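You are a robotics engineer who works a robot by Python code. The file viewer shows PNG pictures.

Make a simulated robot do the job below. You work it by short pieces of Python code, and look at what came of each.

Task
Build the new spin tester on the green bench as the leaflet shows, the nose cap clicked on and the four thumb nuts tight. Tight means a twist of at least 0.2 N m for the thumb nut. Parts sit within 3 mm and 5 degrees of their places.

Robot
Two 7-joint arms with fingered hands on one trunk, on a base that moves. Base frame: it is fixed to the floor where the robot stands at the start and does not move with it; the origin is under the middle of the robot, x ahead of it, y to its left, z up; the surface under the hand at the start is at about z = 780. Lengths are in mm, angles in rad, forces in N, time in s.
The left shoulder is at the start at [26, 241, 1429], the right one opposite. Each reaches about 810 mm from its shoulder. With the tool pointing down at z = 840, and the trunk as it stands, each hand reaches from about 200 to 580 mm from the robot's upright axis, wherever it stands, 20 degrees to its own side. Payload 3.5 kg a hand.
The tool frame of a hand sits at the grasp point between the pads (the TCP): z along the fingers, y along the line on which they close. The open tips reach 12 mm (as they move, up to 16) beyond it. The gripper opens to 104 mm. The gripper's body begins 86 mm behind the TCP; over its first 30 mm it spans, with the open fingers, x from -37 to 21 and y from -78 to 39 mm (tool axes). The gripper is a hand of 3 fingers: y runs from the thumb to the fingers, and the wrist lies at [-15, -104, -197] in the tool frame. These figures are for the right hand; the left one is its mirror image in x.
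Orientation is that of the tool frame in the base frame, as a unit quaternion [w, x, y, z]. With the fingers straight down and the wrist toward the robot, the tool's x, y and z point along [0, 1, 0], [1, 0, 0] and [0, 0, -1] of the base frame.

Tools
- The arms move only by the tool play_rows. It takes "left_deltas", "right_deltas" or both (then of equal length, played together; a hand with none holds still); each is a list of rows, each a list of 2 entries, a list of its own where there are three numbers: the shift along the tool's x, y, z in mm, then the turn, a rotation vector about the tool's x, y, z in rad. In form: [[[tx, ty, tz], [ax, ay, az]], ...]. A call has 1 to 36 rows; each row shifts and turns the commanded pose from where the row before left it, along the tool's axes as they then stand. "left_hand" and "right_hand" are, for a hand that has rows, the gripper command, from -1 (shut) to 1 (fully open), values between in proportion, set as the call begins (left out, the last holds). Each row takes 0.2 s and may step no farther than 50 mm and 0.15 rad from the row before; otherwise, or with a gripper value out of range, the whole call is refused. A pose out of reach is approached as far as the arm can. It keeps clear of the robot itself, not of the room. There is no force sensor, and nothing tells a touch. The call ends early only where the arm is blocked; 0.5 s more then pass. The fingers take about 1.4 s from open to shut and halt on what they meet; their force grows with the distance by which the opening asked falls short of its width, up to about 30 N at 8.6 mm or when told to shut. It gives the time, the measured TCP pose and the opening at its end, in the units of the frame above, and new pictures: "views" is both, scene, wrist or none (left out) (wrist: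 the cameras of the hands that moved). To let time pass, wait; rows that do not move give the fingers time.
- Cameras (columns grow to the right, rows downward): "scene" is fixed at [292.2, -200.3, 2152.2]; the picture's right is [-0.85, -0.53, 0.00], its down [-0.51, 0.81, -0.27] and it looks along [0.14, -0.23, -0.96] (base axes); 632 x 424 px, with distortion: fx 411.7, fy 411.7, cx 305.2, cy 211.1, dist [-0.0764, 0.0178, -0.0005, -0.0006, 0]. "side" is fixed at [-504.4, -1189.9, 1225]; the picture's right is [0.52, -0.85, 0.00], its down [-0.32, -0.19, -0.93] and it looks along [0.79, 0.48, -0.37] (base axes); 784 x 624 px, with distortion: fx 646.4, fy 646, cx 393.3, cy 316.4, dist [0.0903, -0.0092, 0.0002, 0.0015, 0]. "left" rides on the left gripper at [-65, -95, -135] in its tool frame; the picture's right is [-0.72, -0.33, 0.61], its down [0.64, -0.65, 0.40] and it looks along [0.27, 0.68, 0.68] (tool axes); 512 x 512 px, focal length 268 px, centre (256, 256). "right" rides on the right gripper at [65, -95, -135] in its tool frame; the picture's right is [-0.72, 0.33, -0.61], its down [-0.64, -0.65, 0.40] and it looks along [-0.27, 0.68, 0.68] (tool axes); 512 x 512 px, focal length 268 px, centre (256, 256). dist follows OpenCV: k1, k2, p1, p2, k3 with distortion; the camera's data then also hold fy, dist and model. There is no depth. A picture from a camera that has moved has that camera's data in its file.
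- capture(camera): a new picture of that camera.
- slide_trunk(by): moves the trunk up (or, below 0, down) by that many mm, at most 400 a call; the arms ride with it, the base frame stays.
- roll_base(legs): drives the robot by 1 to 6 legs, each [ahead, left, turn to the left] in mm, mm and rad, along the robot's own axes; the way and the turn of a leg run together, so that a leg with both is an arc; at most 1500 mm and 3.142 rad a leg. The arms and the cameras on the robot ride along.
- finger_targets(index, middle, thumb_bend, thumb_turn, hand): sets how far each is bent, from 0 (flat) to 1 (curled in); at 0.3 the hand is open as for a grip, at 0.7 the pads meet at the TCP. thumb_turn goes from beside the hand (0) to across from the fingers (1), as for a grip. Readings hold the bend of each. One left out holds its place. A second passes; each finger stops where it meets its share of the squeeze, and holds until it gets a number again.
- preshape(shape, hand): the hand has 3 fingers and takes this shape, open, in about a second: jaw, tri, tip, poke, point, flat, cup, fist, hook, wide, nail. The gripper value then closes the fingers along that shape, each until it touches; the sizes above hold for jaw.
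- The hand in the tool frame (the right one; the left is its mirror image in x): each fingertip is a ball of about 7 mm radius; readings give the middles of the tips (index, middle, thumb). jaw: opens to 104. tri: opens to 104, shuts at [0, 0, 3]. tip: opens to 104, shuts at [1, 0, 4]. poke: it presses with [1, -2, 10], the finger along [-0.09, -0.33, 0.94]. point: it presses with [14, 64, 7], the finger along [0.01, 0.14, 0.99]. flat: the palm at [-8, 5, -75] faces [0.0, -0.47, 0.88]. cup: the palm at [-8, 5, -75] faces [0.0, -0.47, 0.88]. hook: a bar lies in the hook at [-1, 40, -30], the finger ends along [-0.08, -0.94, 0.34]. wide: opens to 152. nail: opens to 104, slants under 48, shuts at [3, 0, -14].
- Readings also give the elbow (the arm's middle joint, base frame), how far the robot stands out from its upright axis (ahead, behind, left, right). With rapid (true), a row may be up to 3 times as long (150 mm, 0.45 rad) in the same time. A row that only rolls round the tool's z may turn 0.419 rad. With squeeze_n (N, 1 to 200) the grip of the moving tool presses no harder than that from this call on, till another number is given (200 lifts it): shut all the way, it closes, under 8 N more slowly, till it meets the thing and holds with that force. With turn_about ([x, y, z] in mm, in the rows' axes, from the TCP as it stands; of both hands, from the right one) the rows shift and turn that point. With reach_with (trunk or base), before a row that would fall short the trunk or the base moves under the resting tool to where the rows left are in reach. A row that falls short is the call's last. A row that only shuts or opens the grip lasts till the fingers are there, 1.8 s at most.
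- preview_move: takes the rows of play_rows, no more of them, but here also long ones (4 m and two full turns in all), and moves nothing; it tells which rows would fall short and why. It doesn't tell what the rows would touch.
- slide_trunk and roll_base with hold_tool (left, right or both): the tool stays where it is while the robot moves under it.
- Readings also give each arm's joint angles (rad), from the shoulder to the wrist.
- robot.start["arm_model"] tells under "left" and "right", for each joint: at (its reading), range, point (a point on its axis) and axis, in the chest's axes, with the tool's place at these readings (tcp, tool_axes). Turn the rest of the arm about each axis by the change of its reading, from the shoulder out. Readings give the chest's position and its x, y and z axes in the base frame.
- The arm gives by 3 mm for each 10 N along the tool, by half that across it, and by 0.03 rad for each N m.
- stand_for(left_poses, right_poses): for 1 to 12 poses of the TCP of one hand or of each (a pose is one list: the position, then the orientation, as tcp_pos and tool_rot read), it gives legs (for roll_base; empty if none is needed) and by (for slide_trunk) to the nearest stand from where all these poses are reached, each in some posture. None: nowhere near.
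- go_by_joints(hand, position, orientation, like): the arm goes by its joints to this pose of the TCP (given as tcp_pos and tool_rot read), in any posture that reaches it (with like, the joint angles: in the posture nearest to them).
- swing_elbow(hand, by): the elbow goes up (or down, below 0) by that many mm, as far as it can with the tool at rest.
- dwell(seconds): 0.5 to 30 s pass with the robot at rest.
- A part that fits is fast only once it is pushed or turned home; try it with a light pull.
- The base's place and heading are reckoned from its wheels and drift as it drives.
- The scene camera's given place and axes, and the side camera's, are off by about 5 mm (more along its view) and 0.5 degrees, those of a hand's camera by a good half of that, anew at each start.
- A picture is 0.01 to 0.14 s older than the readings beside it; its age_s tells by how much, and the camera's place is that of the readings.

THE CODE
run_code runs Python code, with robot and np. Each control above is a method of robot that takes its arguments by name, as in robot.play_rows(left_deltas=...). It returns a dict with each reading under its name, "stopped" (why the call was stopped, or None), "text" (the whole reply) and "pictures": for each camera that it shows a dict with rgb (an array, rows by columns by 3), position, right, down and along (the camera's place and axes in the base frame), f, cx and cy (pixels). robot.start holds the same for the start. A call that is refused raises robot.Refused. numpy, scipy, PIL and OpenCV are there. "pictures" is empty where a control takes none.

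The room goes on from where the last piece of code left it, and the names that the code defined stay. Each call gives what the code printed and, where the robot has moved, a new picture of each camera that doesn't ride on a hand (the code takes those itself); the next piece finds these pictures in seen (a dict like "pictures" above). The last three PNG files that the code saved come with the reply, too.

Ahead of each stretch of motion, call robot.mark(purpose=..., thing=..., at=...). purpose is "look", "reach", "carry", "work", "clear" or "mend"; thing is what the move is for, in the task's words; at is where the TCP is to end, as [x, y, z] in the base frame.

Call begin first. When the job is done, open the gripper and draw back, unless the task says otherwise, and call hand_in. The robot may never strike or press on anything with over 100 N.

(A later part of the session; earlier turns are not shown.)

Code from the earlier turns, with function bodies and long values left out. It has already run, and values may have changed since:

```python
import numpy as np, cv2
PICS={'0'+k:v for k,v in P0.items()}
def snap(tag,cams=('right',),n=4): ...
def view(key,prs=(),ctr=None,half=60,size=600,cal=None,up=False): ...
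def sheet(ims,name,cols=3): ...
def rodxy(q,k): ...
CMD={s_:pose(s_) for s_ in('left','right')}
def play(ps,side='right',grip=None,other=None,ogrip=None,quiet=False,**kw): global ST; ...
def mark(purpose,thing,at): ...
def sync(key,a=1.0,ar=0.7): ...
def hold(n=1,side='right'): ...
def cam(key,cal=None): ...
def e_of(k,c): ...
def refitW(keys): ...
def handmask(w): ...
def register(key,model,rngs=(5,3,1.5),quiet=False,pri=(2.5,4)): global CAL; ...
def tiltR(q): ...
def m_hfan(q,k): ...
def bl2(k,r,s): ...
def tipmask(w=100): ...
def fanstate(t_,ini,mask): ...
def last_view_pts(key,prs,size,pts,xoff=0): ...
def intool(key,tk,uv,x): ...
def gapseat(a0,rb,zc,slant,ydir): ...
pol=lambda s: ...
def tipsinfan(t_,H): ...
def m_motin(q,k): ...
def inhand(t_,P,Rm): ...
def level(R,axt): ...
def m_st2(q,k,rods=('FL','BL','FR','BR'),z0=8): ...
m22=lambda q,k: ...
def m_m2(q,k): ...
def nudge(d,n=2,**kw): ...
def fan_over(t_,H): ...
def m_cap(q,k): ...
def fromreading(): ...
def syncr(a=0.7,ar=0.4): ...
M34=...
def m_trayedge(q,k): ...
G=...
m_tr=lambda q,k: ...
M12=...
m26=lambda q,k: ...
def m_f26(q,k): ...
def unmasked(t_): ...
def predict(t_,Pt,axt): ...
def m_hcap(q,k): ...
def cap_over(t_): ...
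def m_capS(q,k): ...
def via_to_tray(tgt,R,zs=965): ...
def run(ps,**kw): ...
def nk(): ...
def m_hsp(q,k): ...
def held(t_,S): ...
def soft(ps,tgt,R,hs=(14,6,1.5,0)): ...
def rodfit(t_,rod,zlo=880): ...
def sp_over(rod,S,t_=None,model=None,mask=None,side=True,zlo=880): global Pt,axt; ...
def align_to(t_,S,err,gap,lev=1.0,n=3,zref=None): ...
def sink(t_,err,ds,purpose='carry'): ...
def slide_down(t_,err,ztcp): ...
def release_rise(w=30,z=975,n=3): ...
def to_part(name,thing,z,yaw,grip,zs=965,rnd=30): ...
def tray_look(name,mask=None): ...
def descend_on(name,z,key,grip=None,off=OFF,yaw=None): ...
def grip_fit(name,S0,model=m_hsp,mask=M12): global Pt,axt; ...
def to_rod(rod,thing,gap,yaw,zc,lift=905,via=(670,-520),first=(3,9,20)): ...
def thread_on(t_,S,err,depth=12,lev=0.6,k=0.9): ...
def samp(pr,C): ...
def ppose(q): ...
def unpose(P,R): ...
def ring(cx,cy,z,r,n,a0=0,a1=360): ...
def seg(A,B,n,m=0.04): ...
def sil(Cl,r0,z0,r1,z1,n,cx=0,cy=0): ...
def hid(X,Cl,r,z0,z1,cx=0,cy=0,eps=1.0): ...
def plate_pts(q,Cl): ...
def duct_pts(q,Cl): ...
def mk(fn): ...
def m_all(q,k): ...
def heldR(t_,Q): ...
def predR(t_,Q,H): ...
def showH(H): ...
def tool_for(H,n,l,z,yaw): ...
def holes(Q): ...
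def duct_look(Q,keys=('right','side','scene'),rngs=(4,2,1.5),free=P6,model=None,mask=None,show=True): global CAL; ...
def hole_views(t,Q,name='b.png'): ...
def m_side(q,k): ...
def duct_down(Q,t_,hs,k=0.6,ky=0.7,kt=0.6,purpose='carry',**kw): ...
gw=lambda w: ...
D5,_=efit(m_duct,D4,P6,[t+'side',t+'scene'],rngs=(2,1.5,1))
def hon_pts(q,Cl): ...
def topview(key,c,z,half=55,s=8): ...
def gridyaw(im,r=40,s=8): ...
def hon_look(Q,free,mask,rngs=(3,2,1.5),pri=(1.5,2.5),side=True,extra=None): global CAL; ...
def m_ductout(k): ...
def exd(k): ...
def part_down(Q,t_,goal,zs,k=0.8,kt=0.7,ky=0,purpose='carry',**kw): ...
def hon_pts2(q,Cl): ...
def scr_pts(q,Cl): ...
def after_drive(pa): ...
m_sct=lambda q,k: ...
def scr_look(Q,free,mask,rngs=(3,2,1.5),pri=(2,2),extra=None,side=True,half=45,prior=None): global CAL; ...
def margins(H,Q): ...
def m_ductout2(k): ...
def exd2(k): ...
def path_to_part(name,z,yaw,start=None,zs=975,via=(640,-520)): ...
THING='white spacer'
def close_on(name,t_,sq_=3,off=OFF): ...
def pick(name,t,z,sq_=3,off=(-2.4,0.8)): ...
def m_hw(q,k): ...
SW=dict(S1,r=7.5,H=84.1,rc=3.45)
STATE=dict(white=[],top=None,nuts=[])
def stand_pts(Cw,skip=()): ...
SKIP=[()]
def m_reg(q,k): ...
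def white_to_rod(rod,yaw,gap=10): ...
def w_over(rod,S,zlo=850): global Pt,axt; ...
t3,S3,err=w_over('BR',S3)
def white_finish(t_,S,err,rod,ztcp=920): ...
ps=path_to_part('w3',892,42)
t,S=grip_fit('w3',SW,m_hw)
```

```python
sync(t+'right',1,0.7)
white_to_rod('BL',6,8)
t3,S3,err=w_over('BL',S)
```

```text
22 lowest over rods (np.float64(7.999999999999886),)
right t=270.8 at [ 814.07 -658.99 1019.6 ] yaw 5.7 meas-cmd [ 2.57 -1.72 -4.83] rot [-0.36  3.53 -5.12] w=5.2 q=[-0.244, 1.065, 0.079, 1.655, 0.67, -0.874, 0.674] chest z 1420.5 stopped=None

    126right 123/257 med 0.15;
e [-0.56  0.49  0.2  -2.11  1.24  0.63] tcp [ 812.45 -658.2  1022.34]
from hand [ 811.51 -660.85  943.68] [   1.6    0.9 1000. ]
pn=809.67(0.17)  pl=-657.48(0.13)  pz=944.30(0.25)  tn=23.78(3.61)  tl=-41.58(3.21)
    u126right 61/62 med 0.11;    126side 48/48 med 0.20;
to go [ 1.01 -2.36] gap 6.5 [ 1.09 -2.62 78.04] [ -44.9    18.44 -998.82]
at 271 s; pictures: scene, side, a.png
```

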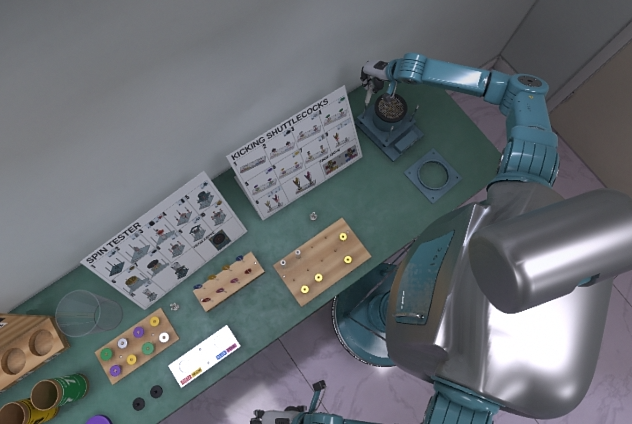

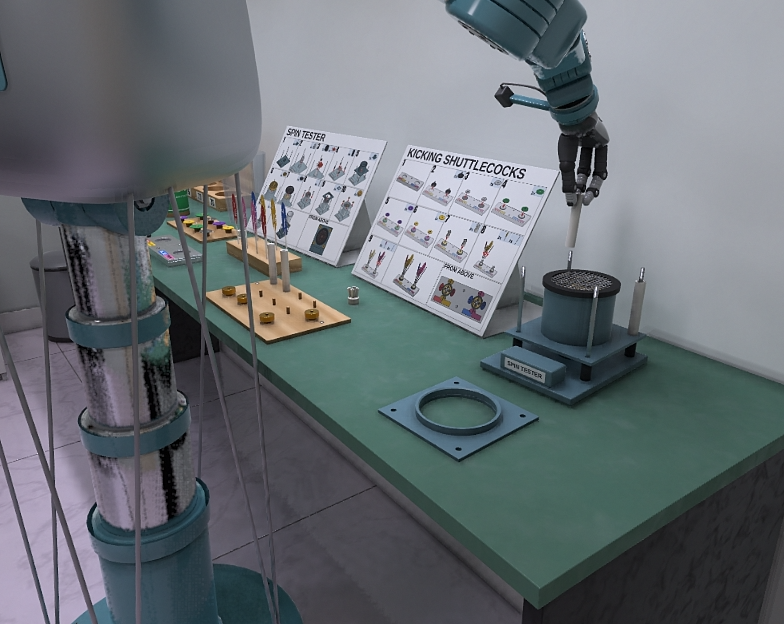

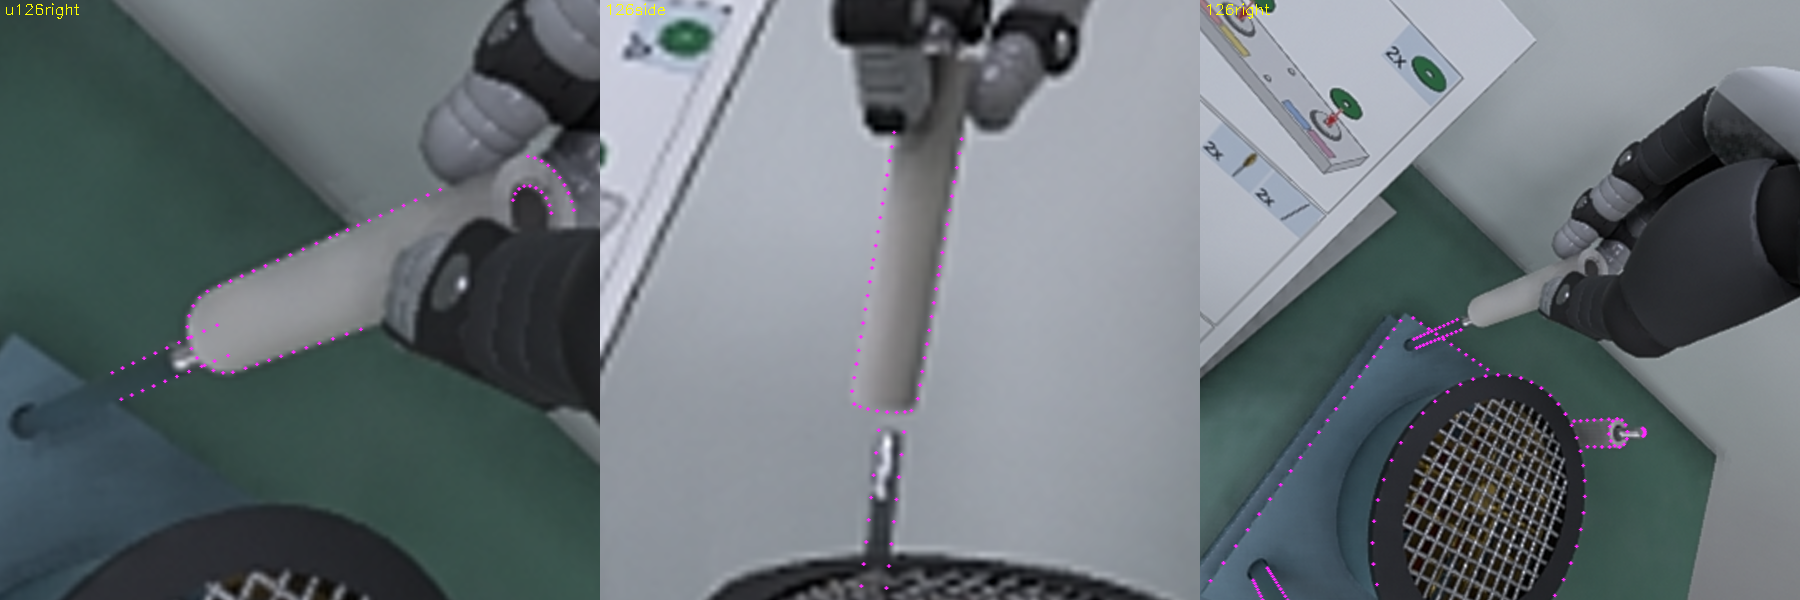

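```python
align_to(t3,S3,err*0.9,2.5,0.9,4)
t3,S3,err=w_over('BL',S3)
```

```text
right t=271.9 at [ 813.65 -658.52 1014.9 ] yaw 5.6 meas-cmd [ 1.96 -1.1  -3.42] rot [ 3.74  8.67 -4.71] w=5.2 q=[-0.23, 1.047, 0.058, 1.667, 0.602, -0.892, 0.698] chest z 1420.5 stopped=None

    127right 123/256 med 0.16;
e [-0.23  0.37 -0.18 -2.95  0.85  1.1 ] tcp [ 811.58 -657.04 1017.93]
from hand [ 809.88 -658.91  939.88] [  9.91  -8.4  999.92]
pn=810.14(0.18)  pl=-659.03(0.14)  pz=939.46(0.26)  tn=10.10(3.62)  tl=-7.97(3.15)
    u127right 62/62 med 0.11;    127side 48/48 med 0.33;
to go [ 0.54 -0.81] gap 1.7 [ 0.96 -2.37 78.47] [ -44.48   18.68 -998.84]
at 272 s; pictures: scene, side, a.png
```

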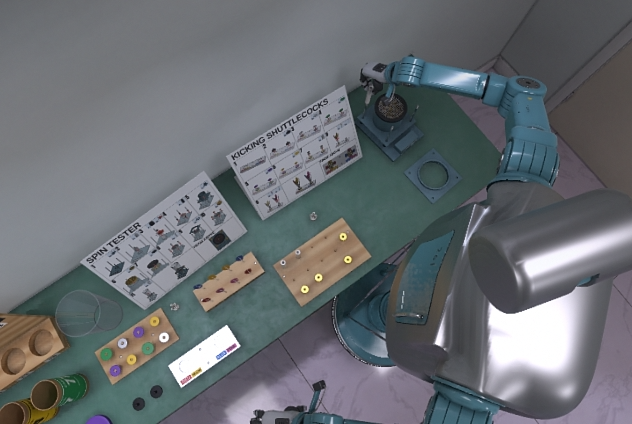

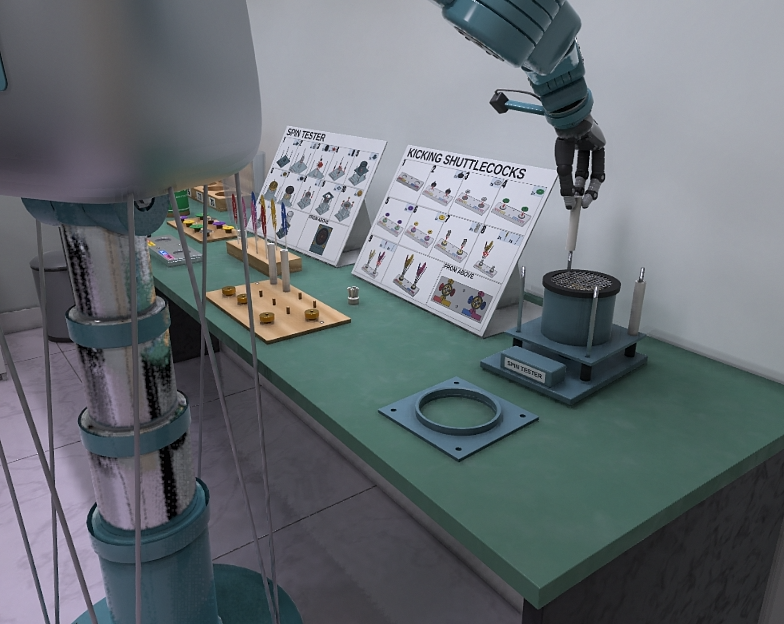

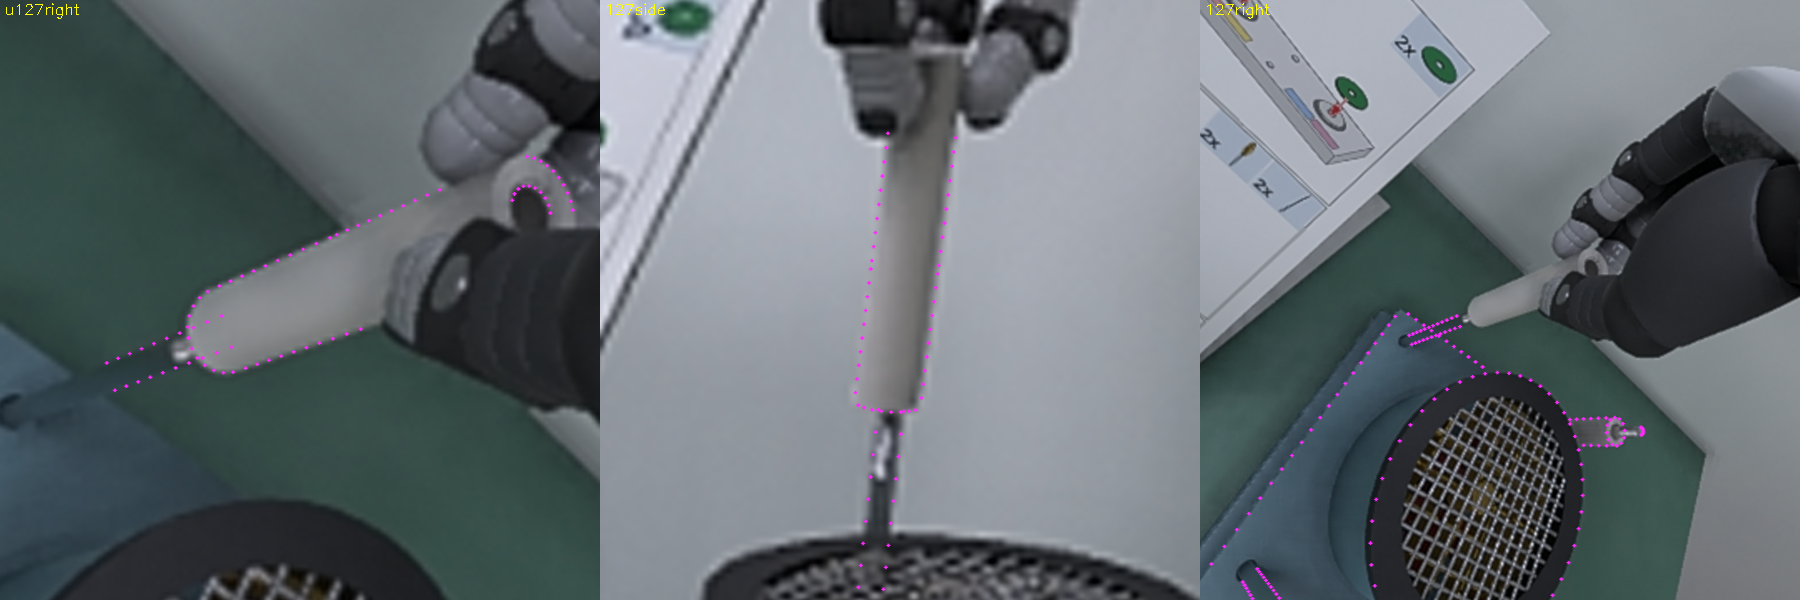

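```python
sink(t3,err*0.85,(0.5,2.5,6,11,17,23))
t3,S3,err=w_over('BL',S3)
```

```text
right t=273.5 at [ 813.85 -660.28  991.5 ] yaw 5.6 meas-cmd [ 1.81 -2.54 -3.43] rot [-0.53  1.15 -5.16] w=5.1 q=[-0.199, 1.004, 0.014, 1.602, 0.571, -0.843, 0.675] chest z 1420.5 stopped=None

    128right 111/252 med 0.16;
e [-0.41  0.08  0.48 -2.1   1.12  0.49] tcp [ 811.92 -658.88  994.52]
from hand [ 810.46 -660.84  916.05] [ 10.44  -8.46 999.91]
pn=811.28(0.17)  pl=-660.25(0.14)  pz=916.38(0.25)  tn=-8.49(3.45)  tl=-8.05(3.24)
    u128right 61/62 med 0.08;    128side 48/48 med 0.24;
to go [-0.6  0.4] gap -21.4 [ 1.44 -1.5  78.13] [ -42.14   -0.1  -999.11]
at 274 s; pictures: scene, side, a.png
```

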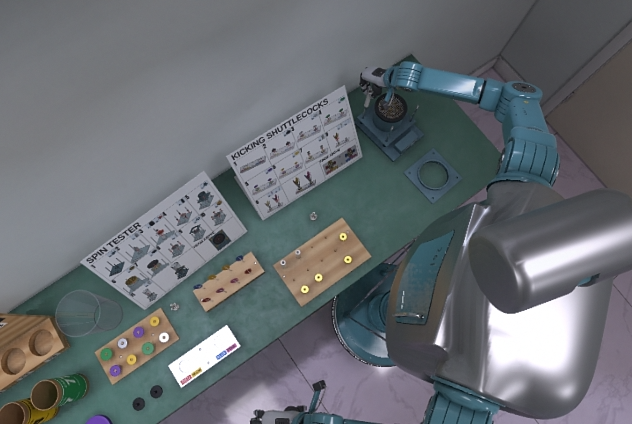

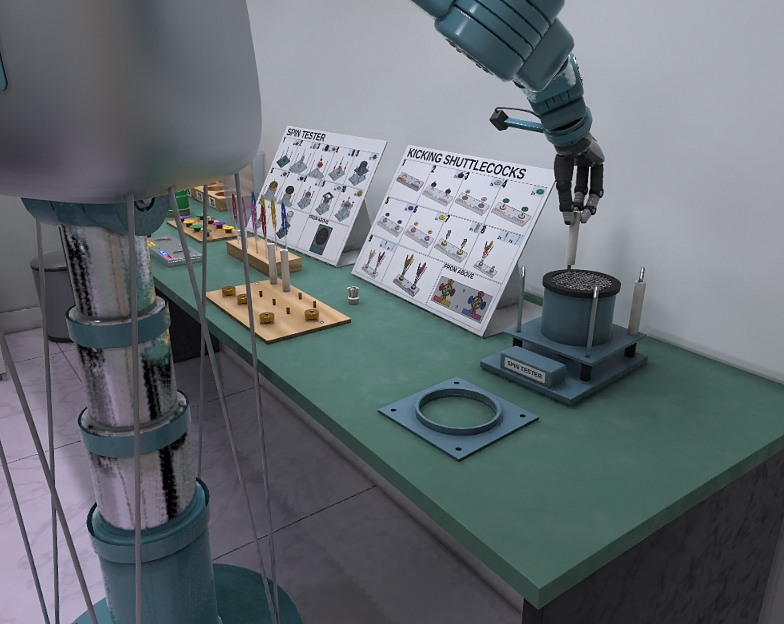

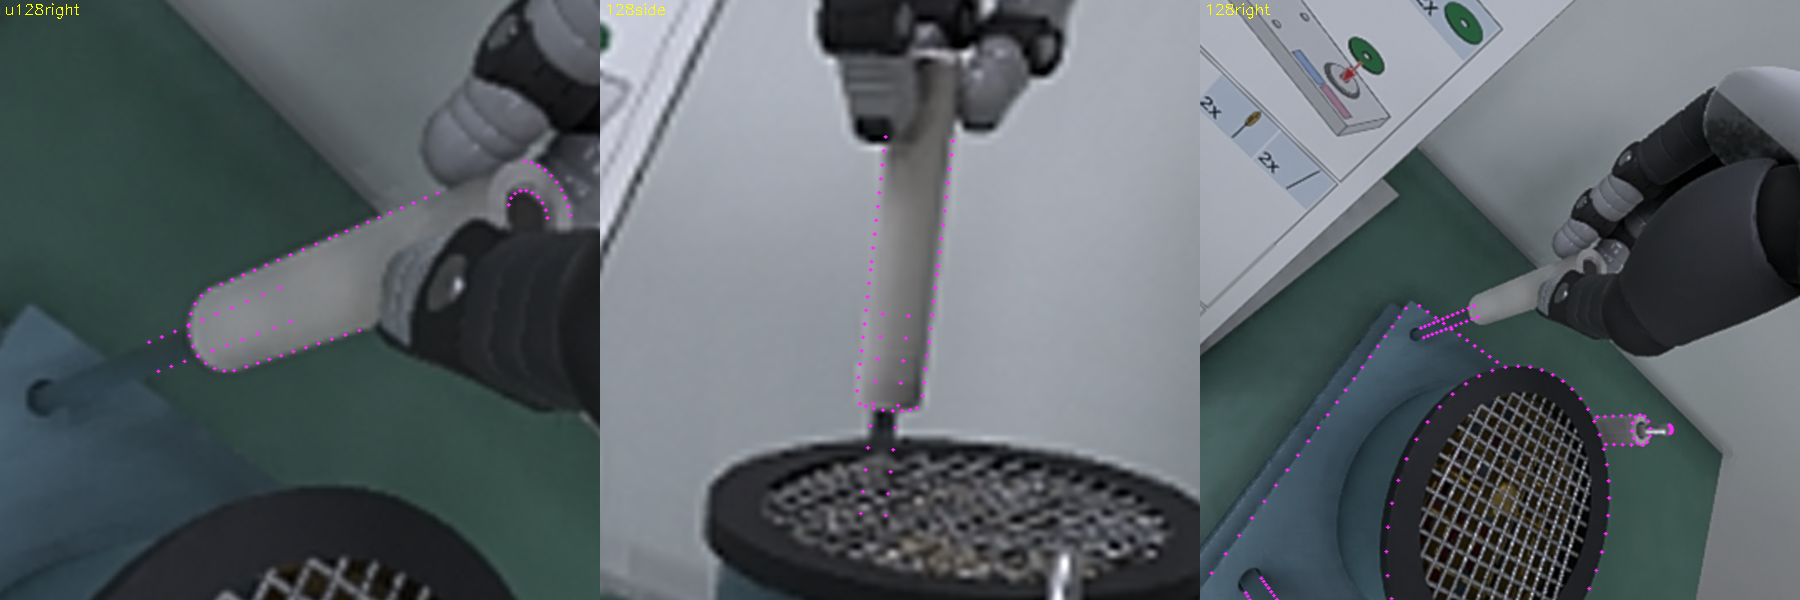

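```python
white_finish(t3,S3,err,'BL',919)
ps=path_to_part('w2',892,46); mark('reach',THING,ps[-1][0]-[0,0,21]); run(ps)
t=tray_look('w2')
```

```text
right t=275.1 at [ 815.4  -658.54  917.7 ] yaw 5.6 meas-cmd [ 3.4  -0.55 -1.3 ] rot [-5.1  -6.07 -4.49] w=5.1 q=[-0.077, 0.852, -0.106, 1.358, 0.468, -0.682, 0.607] chest z 1420.5 stopped=None

    129right 90/252 med 0.21;
e [-0.68 -0.52 -0.15 -0.71  0.92  0.39] tcp [ 813.23 -657.09  920.28]
right t=280.5 at [ 543.53 -187.69  892.2 ] yaw 45.8 meas-cmd [ 1.58 -0.11  0.2 ] rot [ 1.97 -0.37 -3.55] w=31.0 q=[0.243, 0.061, -0.794, 1.405, -0.175, -0.979, 0.66] chest z 1421.0 stopped=None

    130right 167/280 med 0.21;
e [-2.1  -0.29 -0.67 -1.28  1.1   2.63] tcp [ 539.52 -187.96  894.35]
part in tool [-4.09  2.96 -0.01] tilt [   -2.05    -0.09 -1000.  ]
at 281 s; pictures: scene, side, b.png, a.png
```

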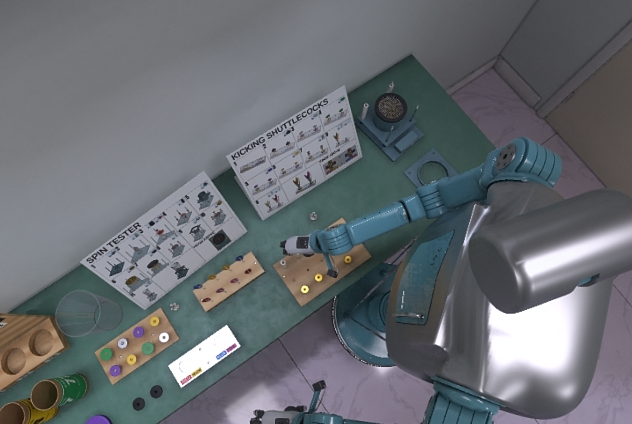

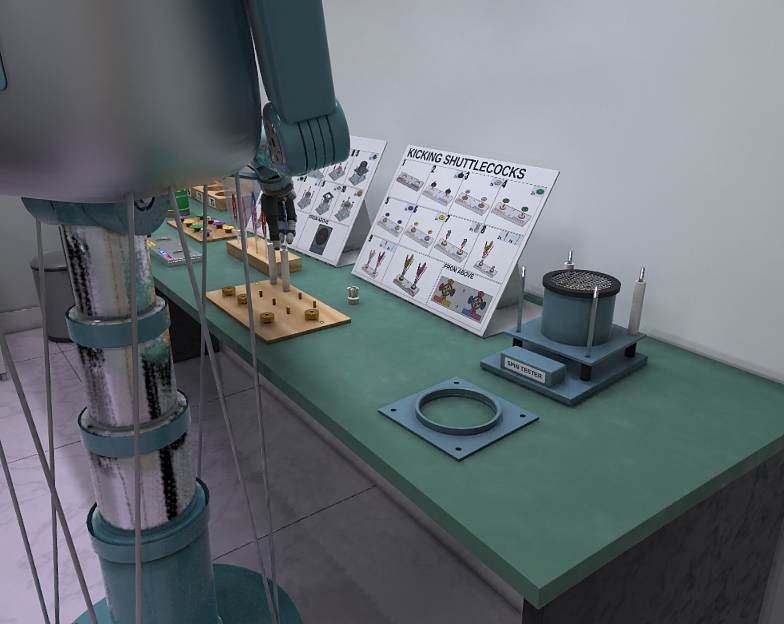

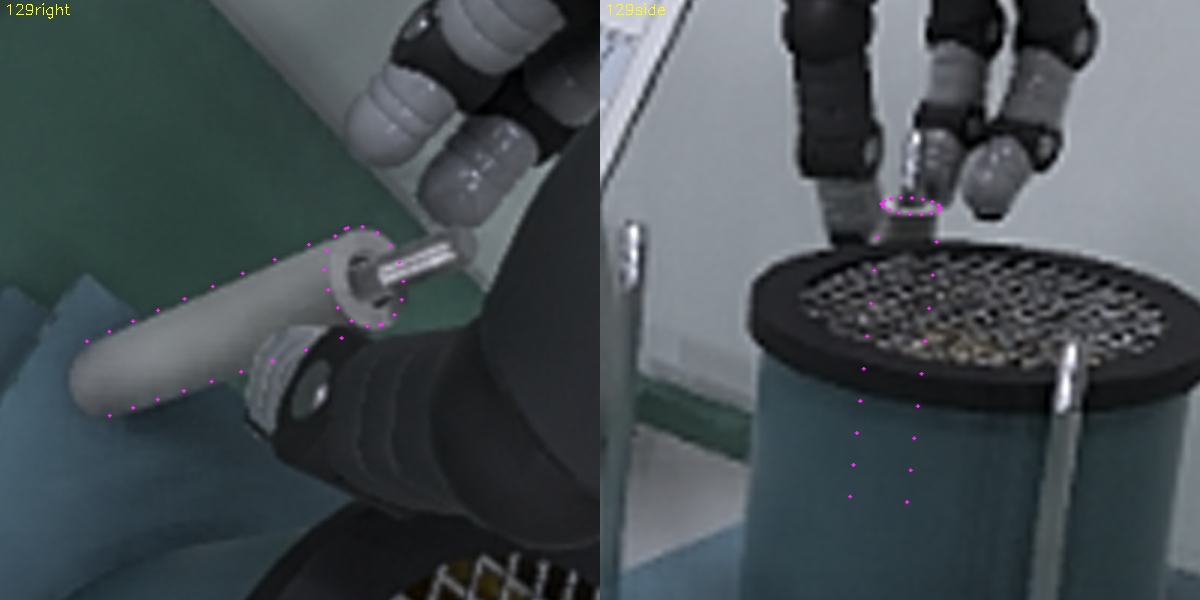

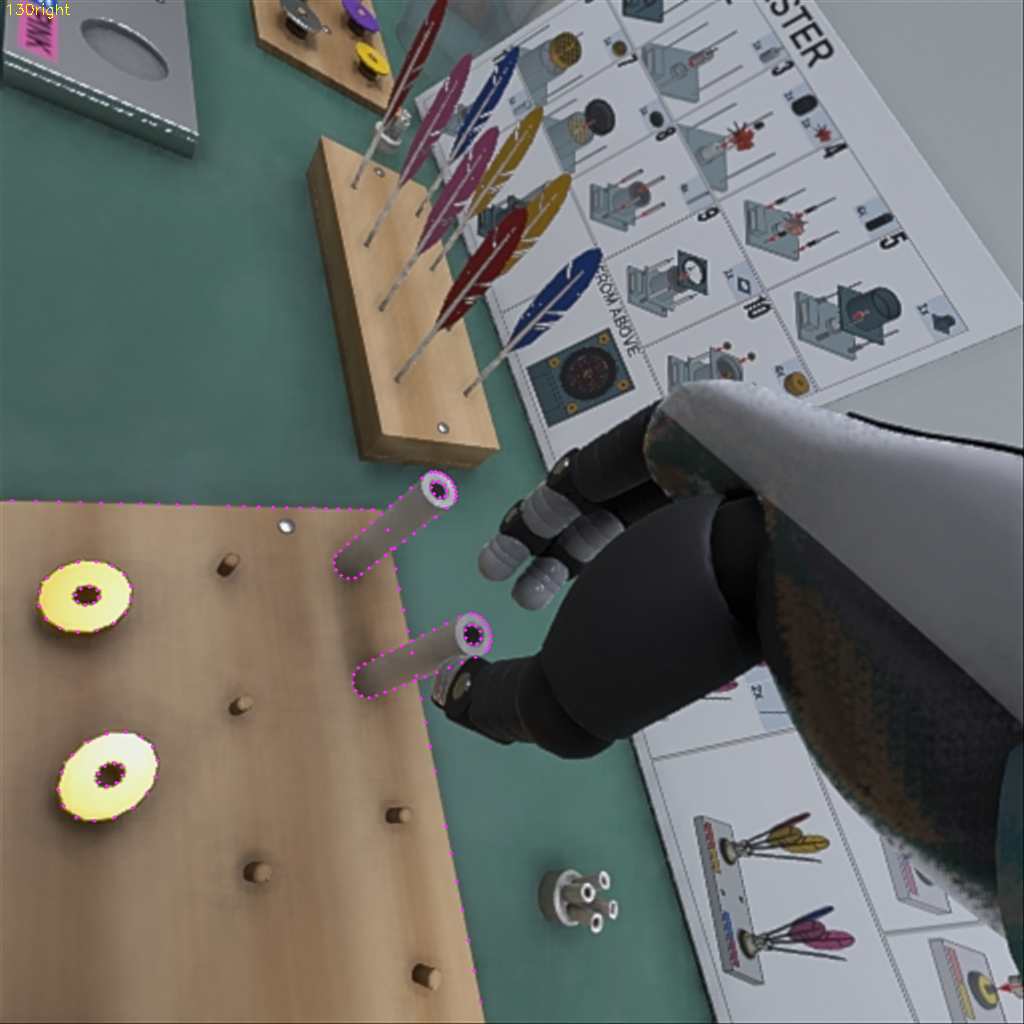

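```python
import inspect
pick('w2',t,870,off=(-2.7,0.2))
```

```text
131right 158/280 med 0.22;
e [-1.4   0.6  -0.7   0.32  2.84  3.55] tcp [ 543.64 -185.57  868.89]
part in tool [-2.77 -1.63 -0.  ] tilt [   -0.78     0.23 -1000.  ]
right t=283.3 at [ 545.98 -186.55  865.3 ] yaw 45.9 meas-cmd [ 3.25  0.04 -3.59] rot [ 4.14  0.69 -5.43] w=3.3 q=[0.255, 0.037, -0.792, 1.281, -0.197, -0.881, 0.681] chest z 1421.0 stopped=None
[[6.0, 5.1, 4.3], [-11.2, 10.5, 3.8], [0.0, -13.0, 3.2]]
at 283 s; pictures: scene, side, a.png
```

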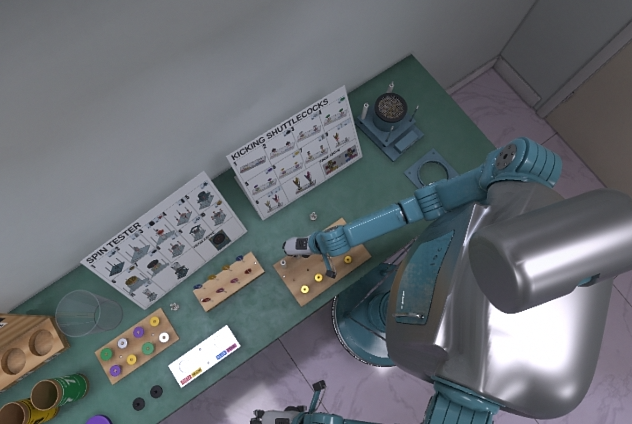

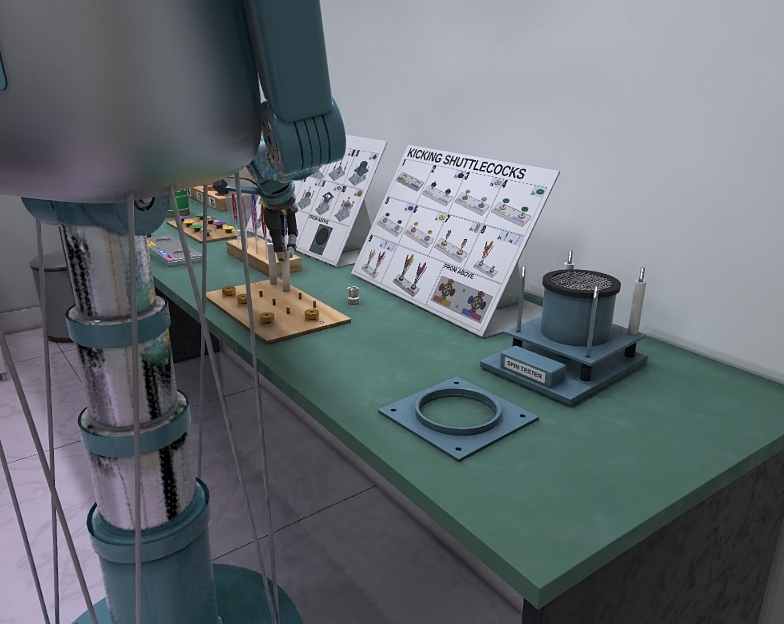

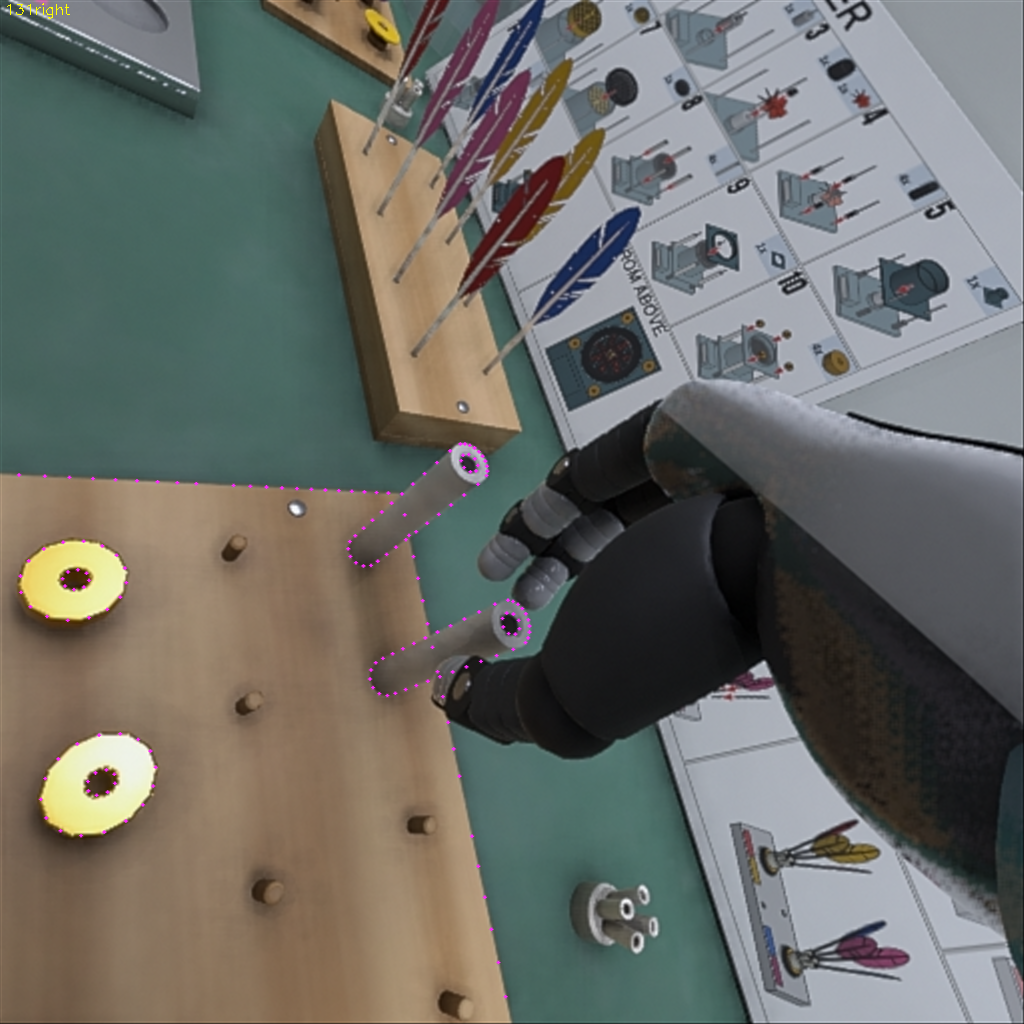

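```python
print(SW)
t,S=grip_fit('w2',SW,m_hw)
```

```text
{'pn': np.float64(489.04948388524735), 'pl': np.float64(-300.46704522056683), 'pz': np.float64(790.8300313278971), 'tn': 0, 'tl': 0, 'r': 7.5, 'H': 84.1, 'rc': 3.45}

    132right 126/236 med 0.26;
e [-0.1   0.14 -0.94 -1.5   1.17  2.77] tcp [ 542.43 -186.73  869.37]
pn=544.61(0.28)  pl=-188.35(0.14)  pz=790.91(0.46)  tn=23.66(4.79)  tl=-34.16(2.97)
    u132right 62/62 med 0.29;
[-2.79  0.41 78.45] [-0.04 -0.01 -1.  ]
at 283 s; pictures: a.png
```

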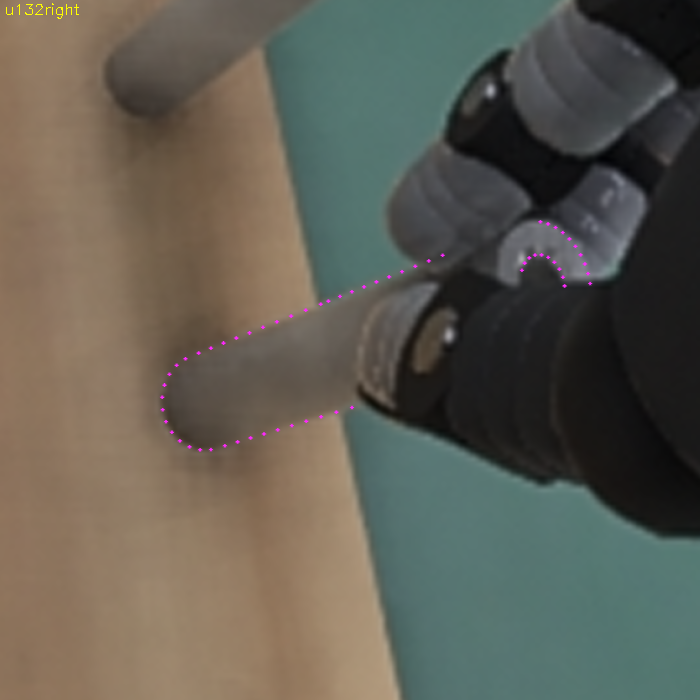

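```python
sync(t+'right',1,0.7); white_to_rod('FR',-12,8); t3,S3,err=w_over('FR',S)
```

```text
25 lowest over rods (np.float64(7.999999999999886),)
right t=288.7 at [ 706.   -788.31 1018.  ] yaw -12.3 meas-cmd [ 0.89 -3.08 -6.05] rot [-0.18 -2.1  -4.74] w=2.2 q=[-0.81, 0.738, 0.679, 1.92, 0.527, -0.974, 0.714] chest z 1419.5 stopped=None

    133right 211/261 med 0.13;
e [ 0.96 -0.51 -0.17  0.16  1.67  3.12] tcp [ 704.89 -787.14 1021.51]
from hand [ 703.4  -793.01  943.24] [  -0.29    2.22 1000.  ]
pn=703.16(0.14)  pl=-792.57(0.15)  pz=942.95(0.24)  tn=-1.50(3.15)  tl=-9.49(3.69)
    u133right 61/62 med 0.13;    133side 48/48 med 0.22;
to go [0.43 1.64] gap 5.2 [-2.39  0.08 78.73] [ -51.19   -7.76 -998.66]
at 289 s; pictures: scene, side, a.png
```

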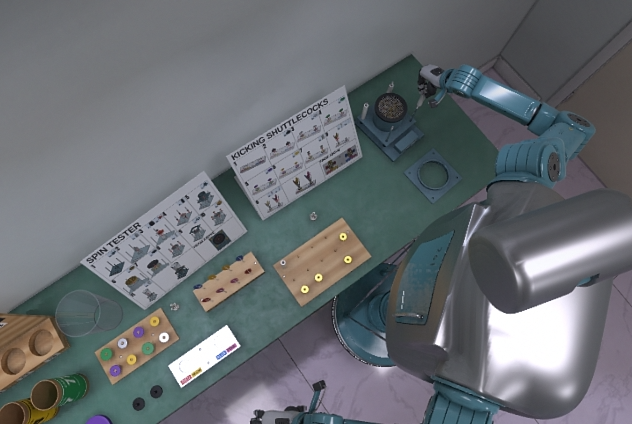

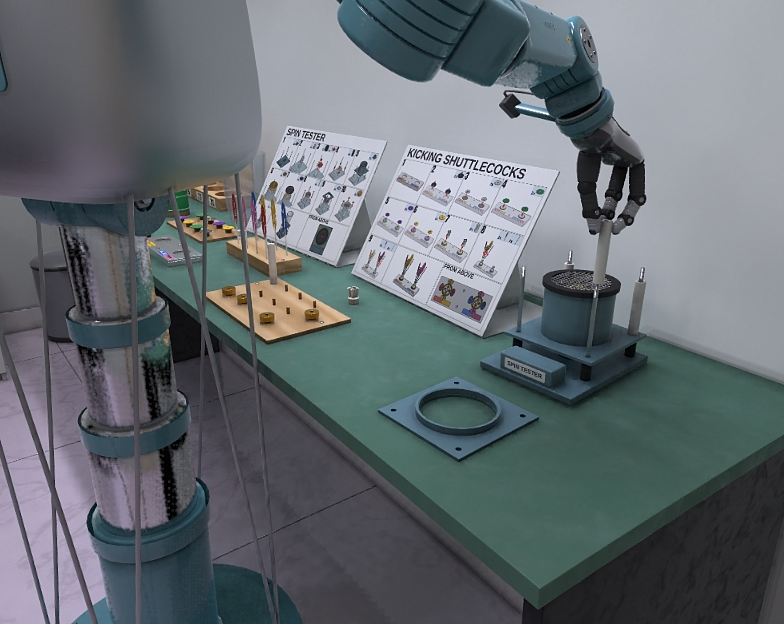

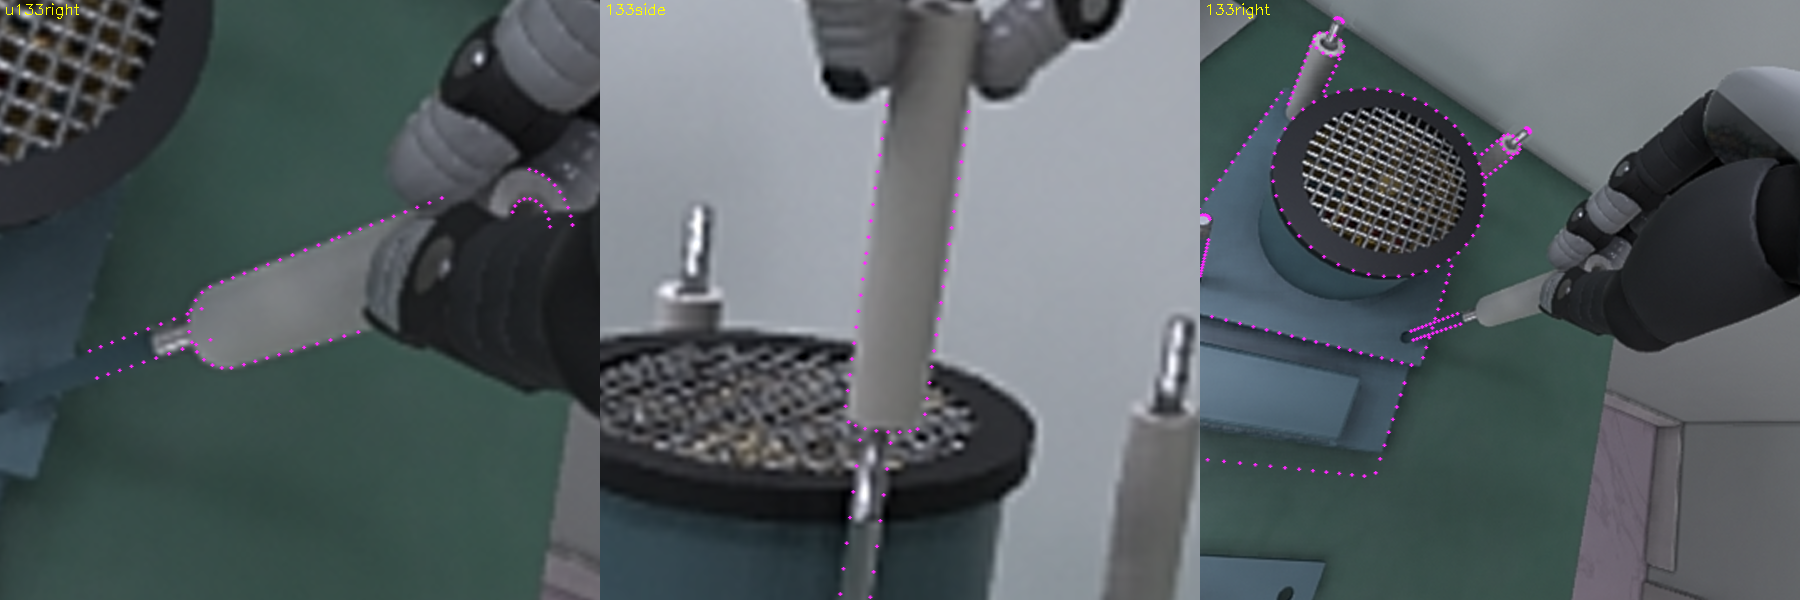

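```python
align_to(t3,S3,err*0.9,2.0,0.9,4); t3,S3,err=w_over('FR',S3)
```

```text
right t=289.6 at [ 706.52 -784.63 1015.5 ] yaw -12.3 meas-cmd [ 1.14  0.36 -2.78] rot [10.58 -3.19 -6.25] w=2.2 q=[-0.798, 0.737, 0.665, 1.918, 0.513, -0.976, 0.721] chest z 1419.5 stopped=None

    134right 214/262 med 0.15;
e [ 0.27 -1.82  0.26 -0.68 -0.76  3.4 ] tcp [ 705.41 -783.88 1018.6 ]
from hand [ 703.64 -789.37  940.04] [ -1.05  -8.66 999.96]
pn=703.58(0.14)  pl=-789.31(0.15)  pz=940.00(0.21)  tn=-0.29(3.07)  tl=-9.69(3.61)
    u134right 61/62 med 0.12;    134side 48/48 med 0.22;
to go [ 0.01 -1.61] gap 2.2 [-2.35  0.01 78.77] [ -52.04   -6.8  -998.62]
at 290 s; pictures: scene, side, a.png
```

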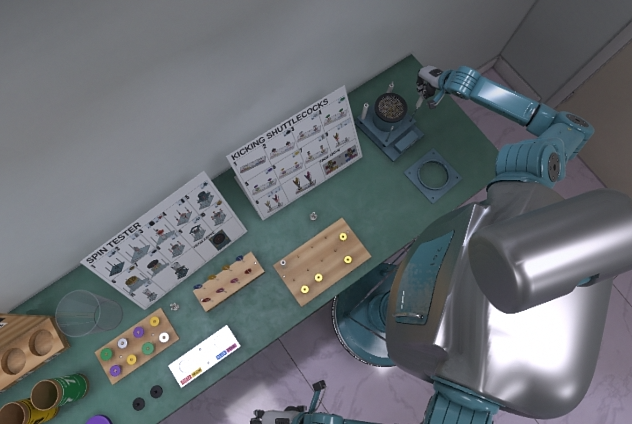

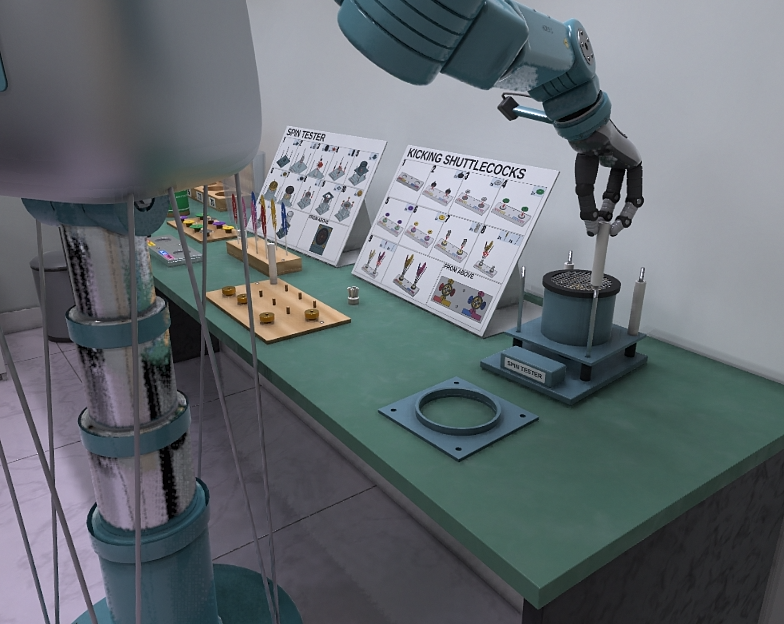

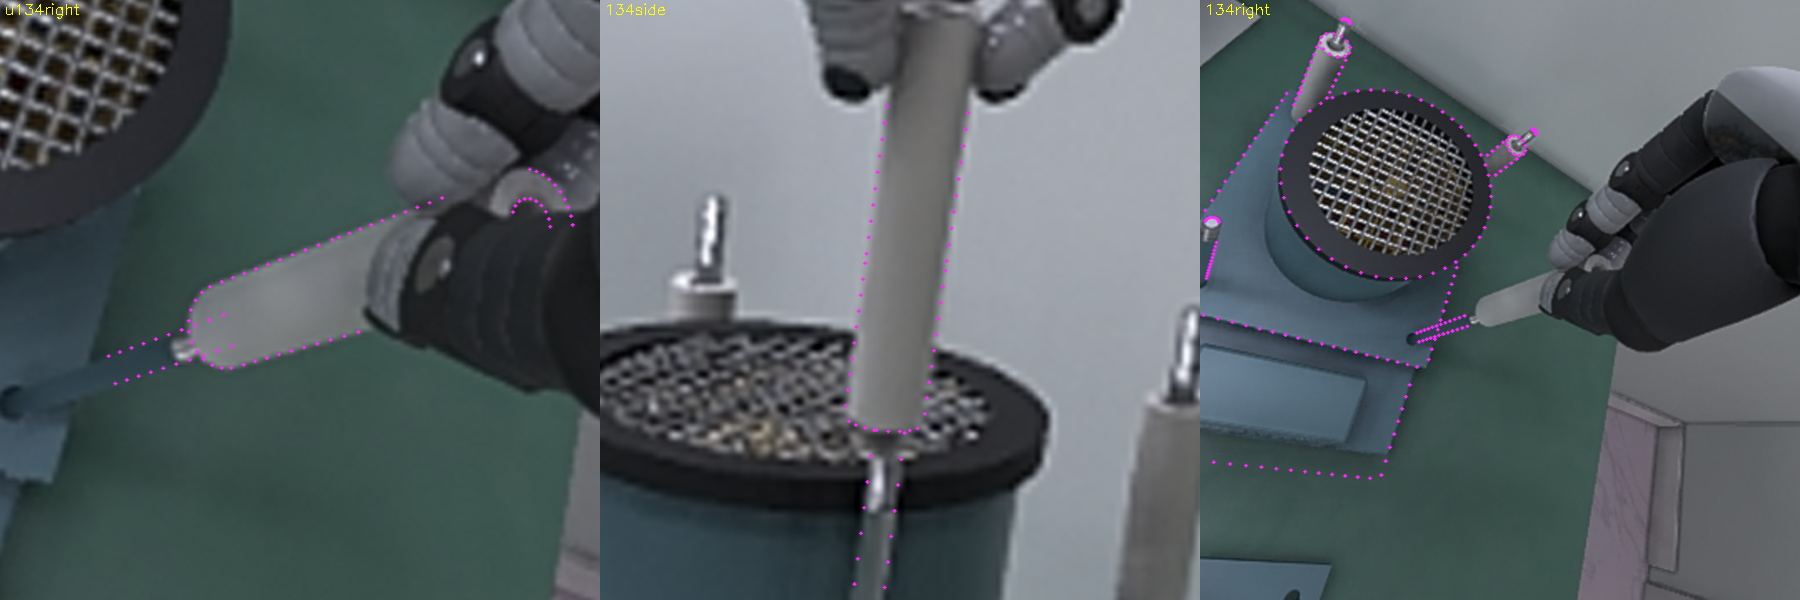

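```python
sink(t3,err*0.75,(0.3,1.5,4,7)); t3,S3,err=w_over('FR',S3)
```

```text
right t=290.7 at [ 706.04 -785.04 1008.3 ] yaw -12.1 meas-cmd [ 0.63  0.04 -3.3 ] rot [ 3.15 -5.02 -3.46] w=2.2 q=[-0.787, 0.731, 0.648, 1.899, 0.503, -0.958, 0.719] chest z 1419.5 stopped=None

    135right 211/260 med 0.13;
e [-0.84 -0.92 -0.26 -1.36  1.86  2.52] tcp [ 705.59 -784.79 1011.74]
from hand [ 703.8  -790.23  933.15] [ -0.81  -9.66 999.95]
pn=703.67(0.15)  pl=-790.21(0.16)  pz=933.16(0.21)  tn=1.21(3.18)  tl=-10.06(3.76)
    u135right 60/62 med 0.10;    135side 48/48 med 0.18;
to go [-0.08 -0.71] gap -4.6 [-2.36 -0.13 78.75] [ -52.01   -4.74 -998.64]
at 291 s; pictures: scene, side, a.png
```

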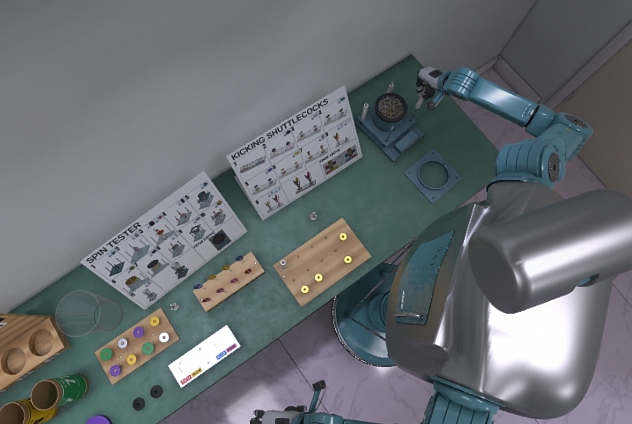

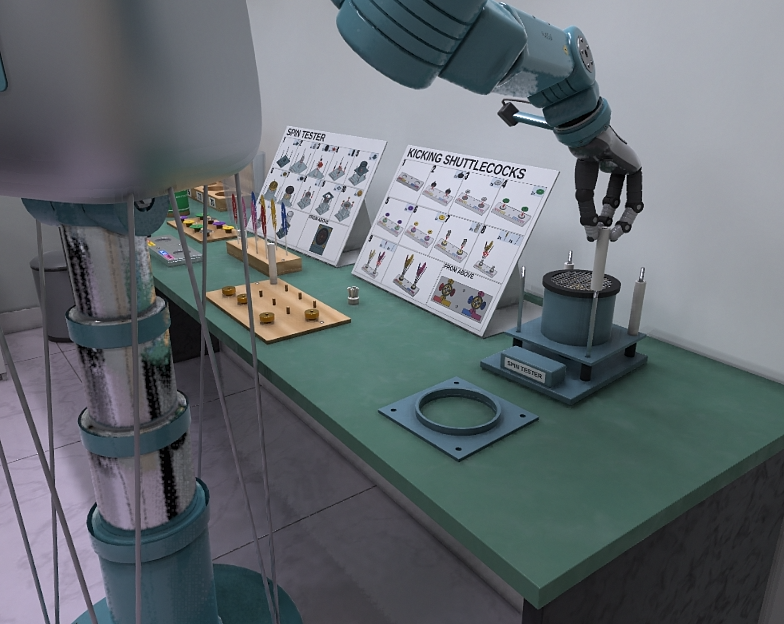

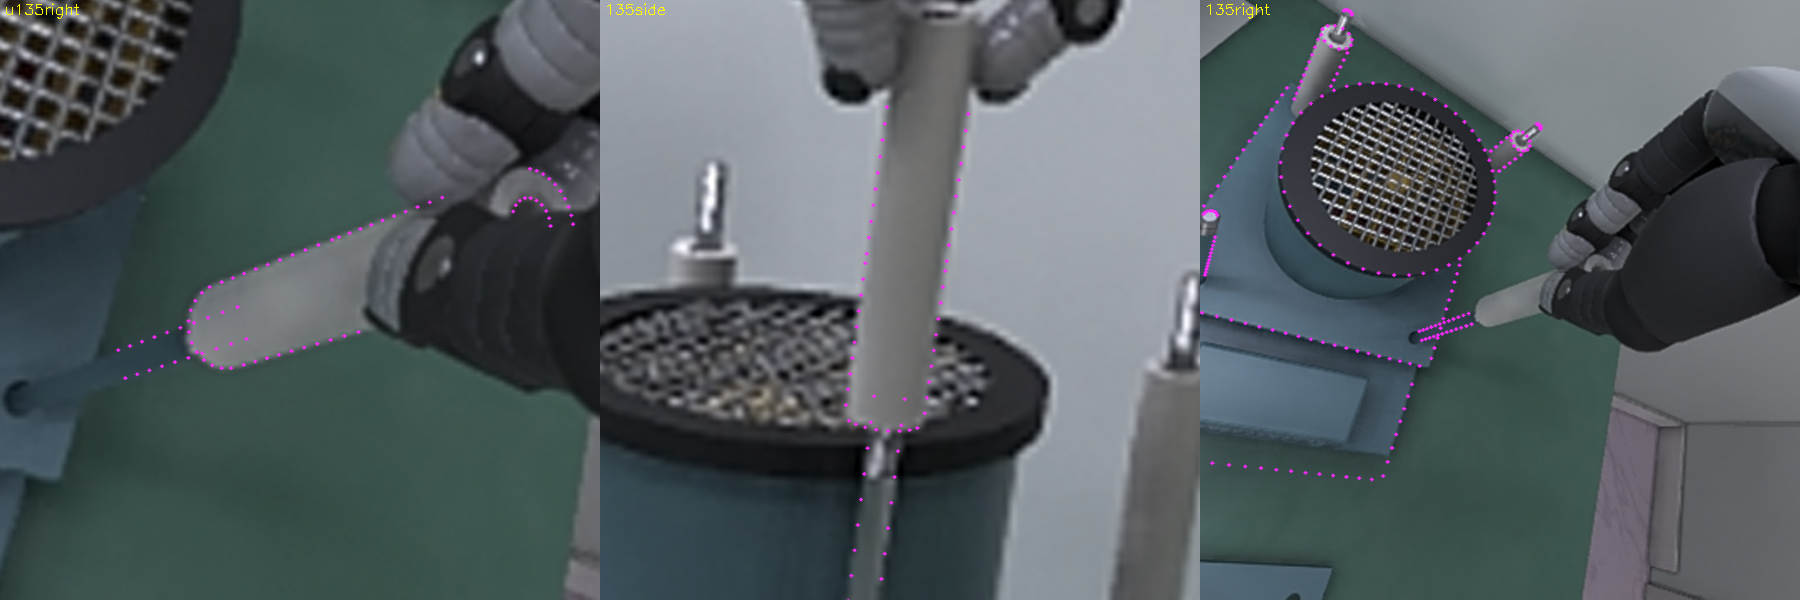

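```python
sink(t3,err*0.6,(2,6,11,16,21)); t3,S3,err=w_over('FR',S3)
```

```text
right t=292.1 at [ 706.36 -787.08  988.  ] yaw -12.1 meas-cmd [ 0.82 -1.87 -2.74] rot [ 3.18 -4.49 -3.96] w=2.2 q=[-0.752, 0.716, 0.597, 1.841, 0.473, -0.909, 0.712] chest z 1419.5 stopped=None

    136right 206/260 med 0.13;
e [-0.06 -0.62  0.7  -0.65  1.21  3.13] tcp [ 705.83 -786.62  991.77]
from hand [ 703.97 -791.97  913.18] [  0.47 -10.99 999.94]
pn=703.71(0.13)  pl=-791.34(0.15)  pz=913.38(0.20)  tn=2.41(2.99)  tl=-18.82(3.66)
    u136right 60/62 med 0.11;    136side 47/48 med 0.12;
to go [-0.11  0.41] gap -24.4 [-1.81 -0.52 78.54] [ -59.26   -1.23 -998.24]
at 292 s; pictures: scene, side, a.png
```

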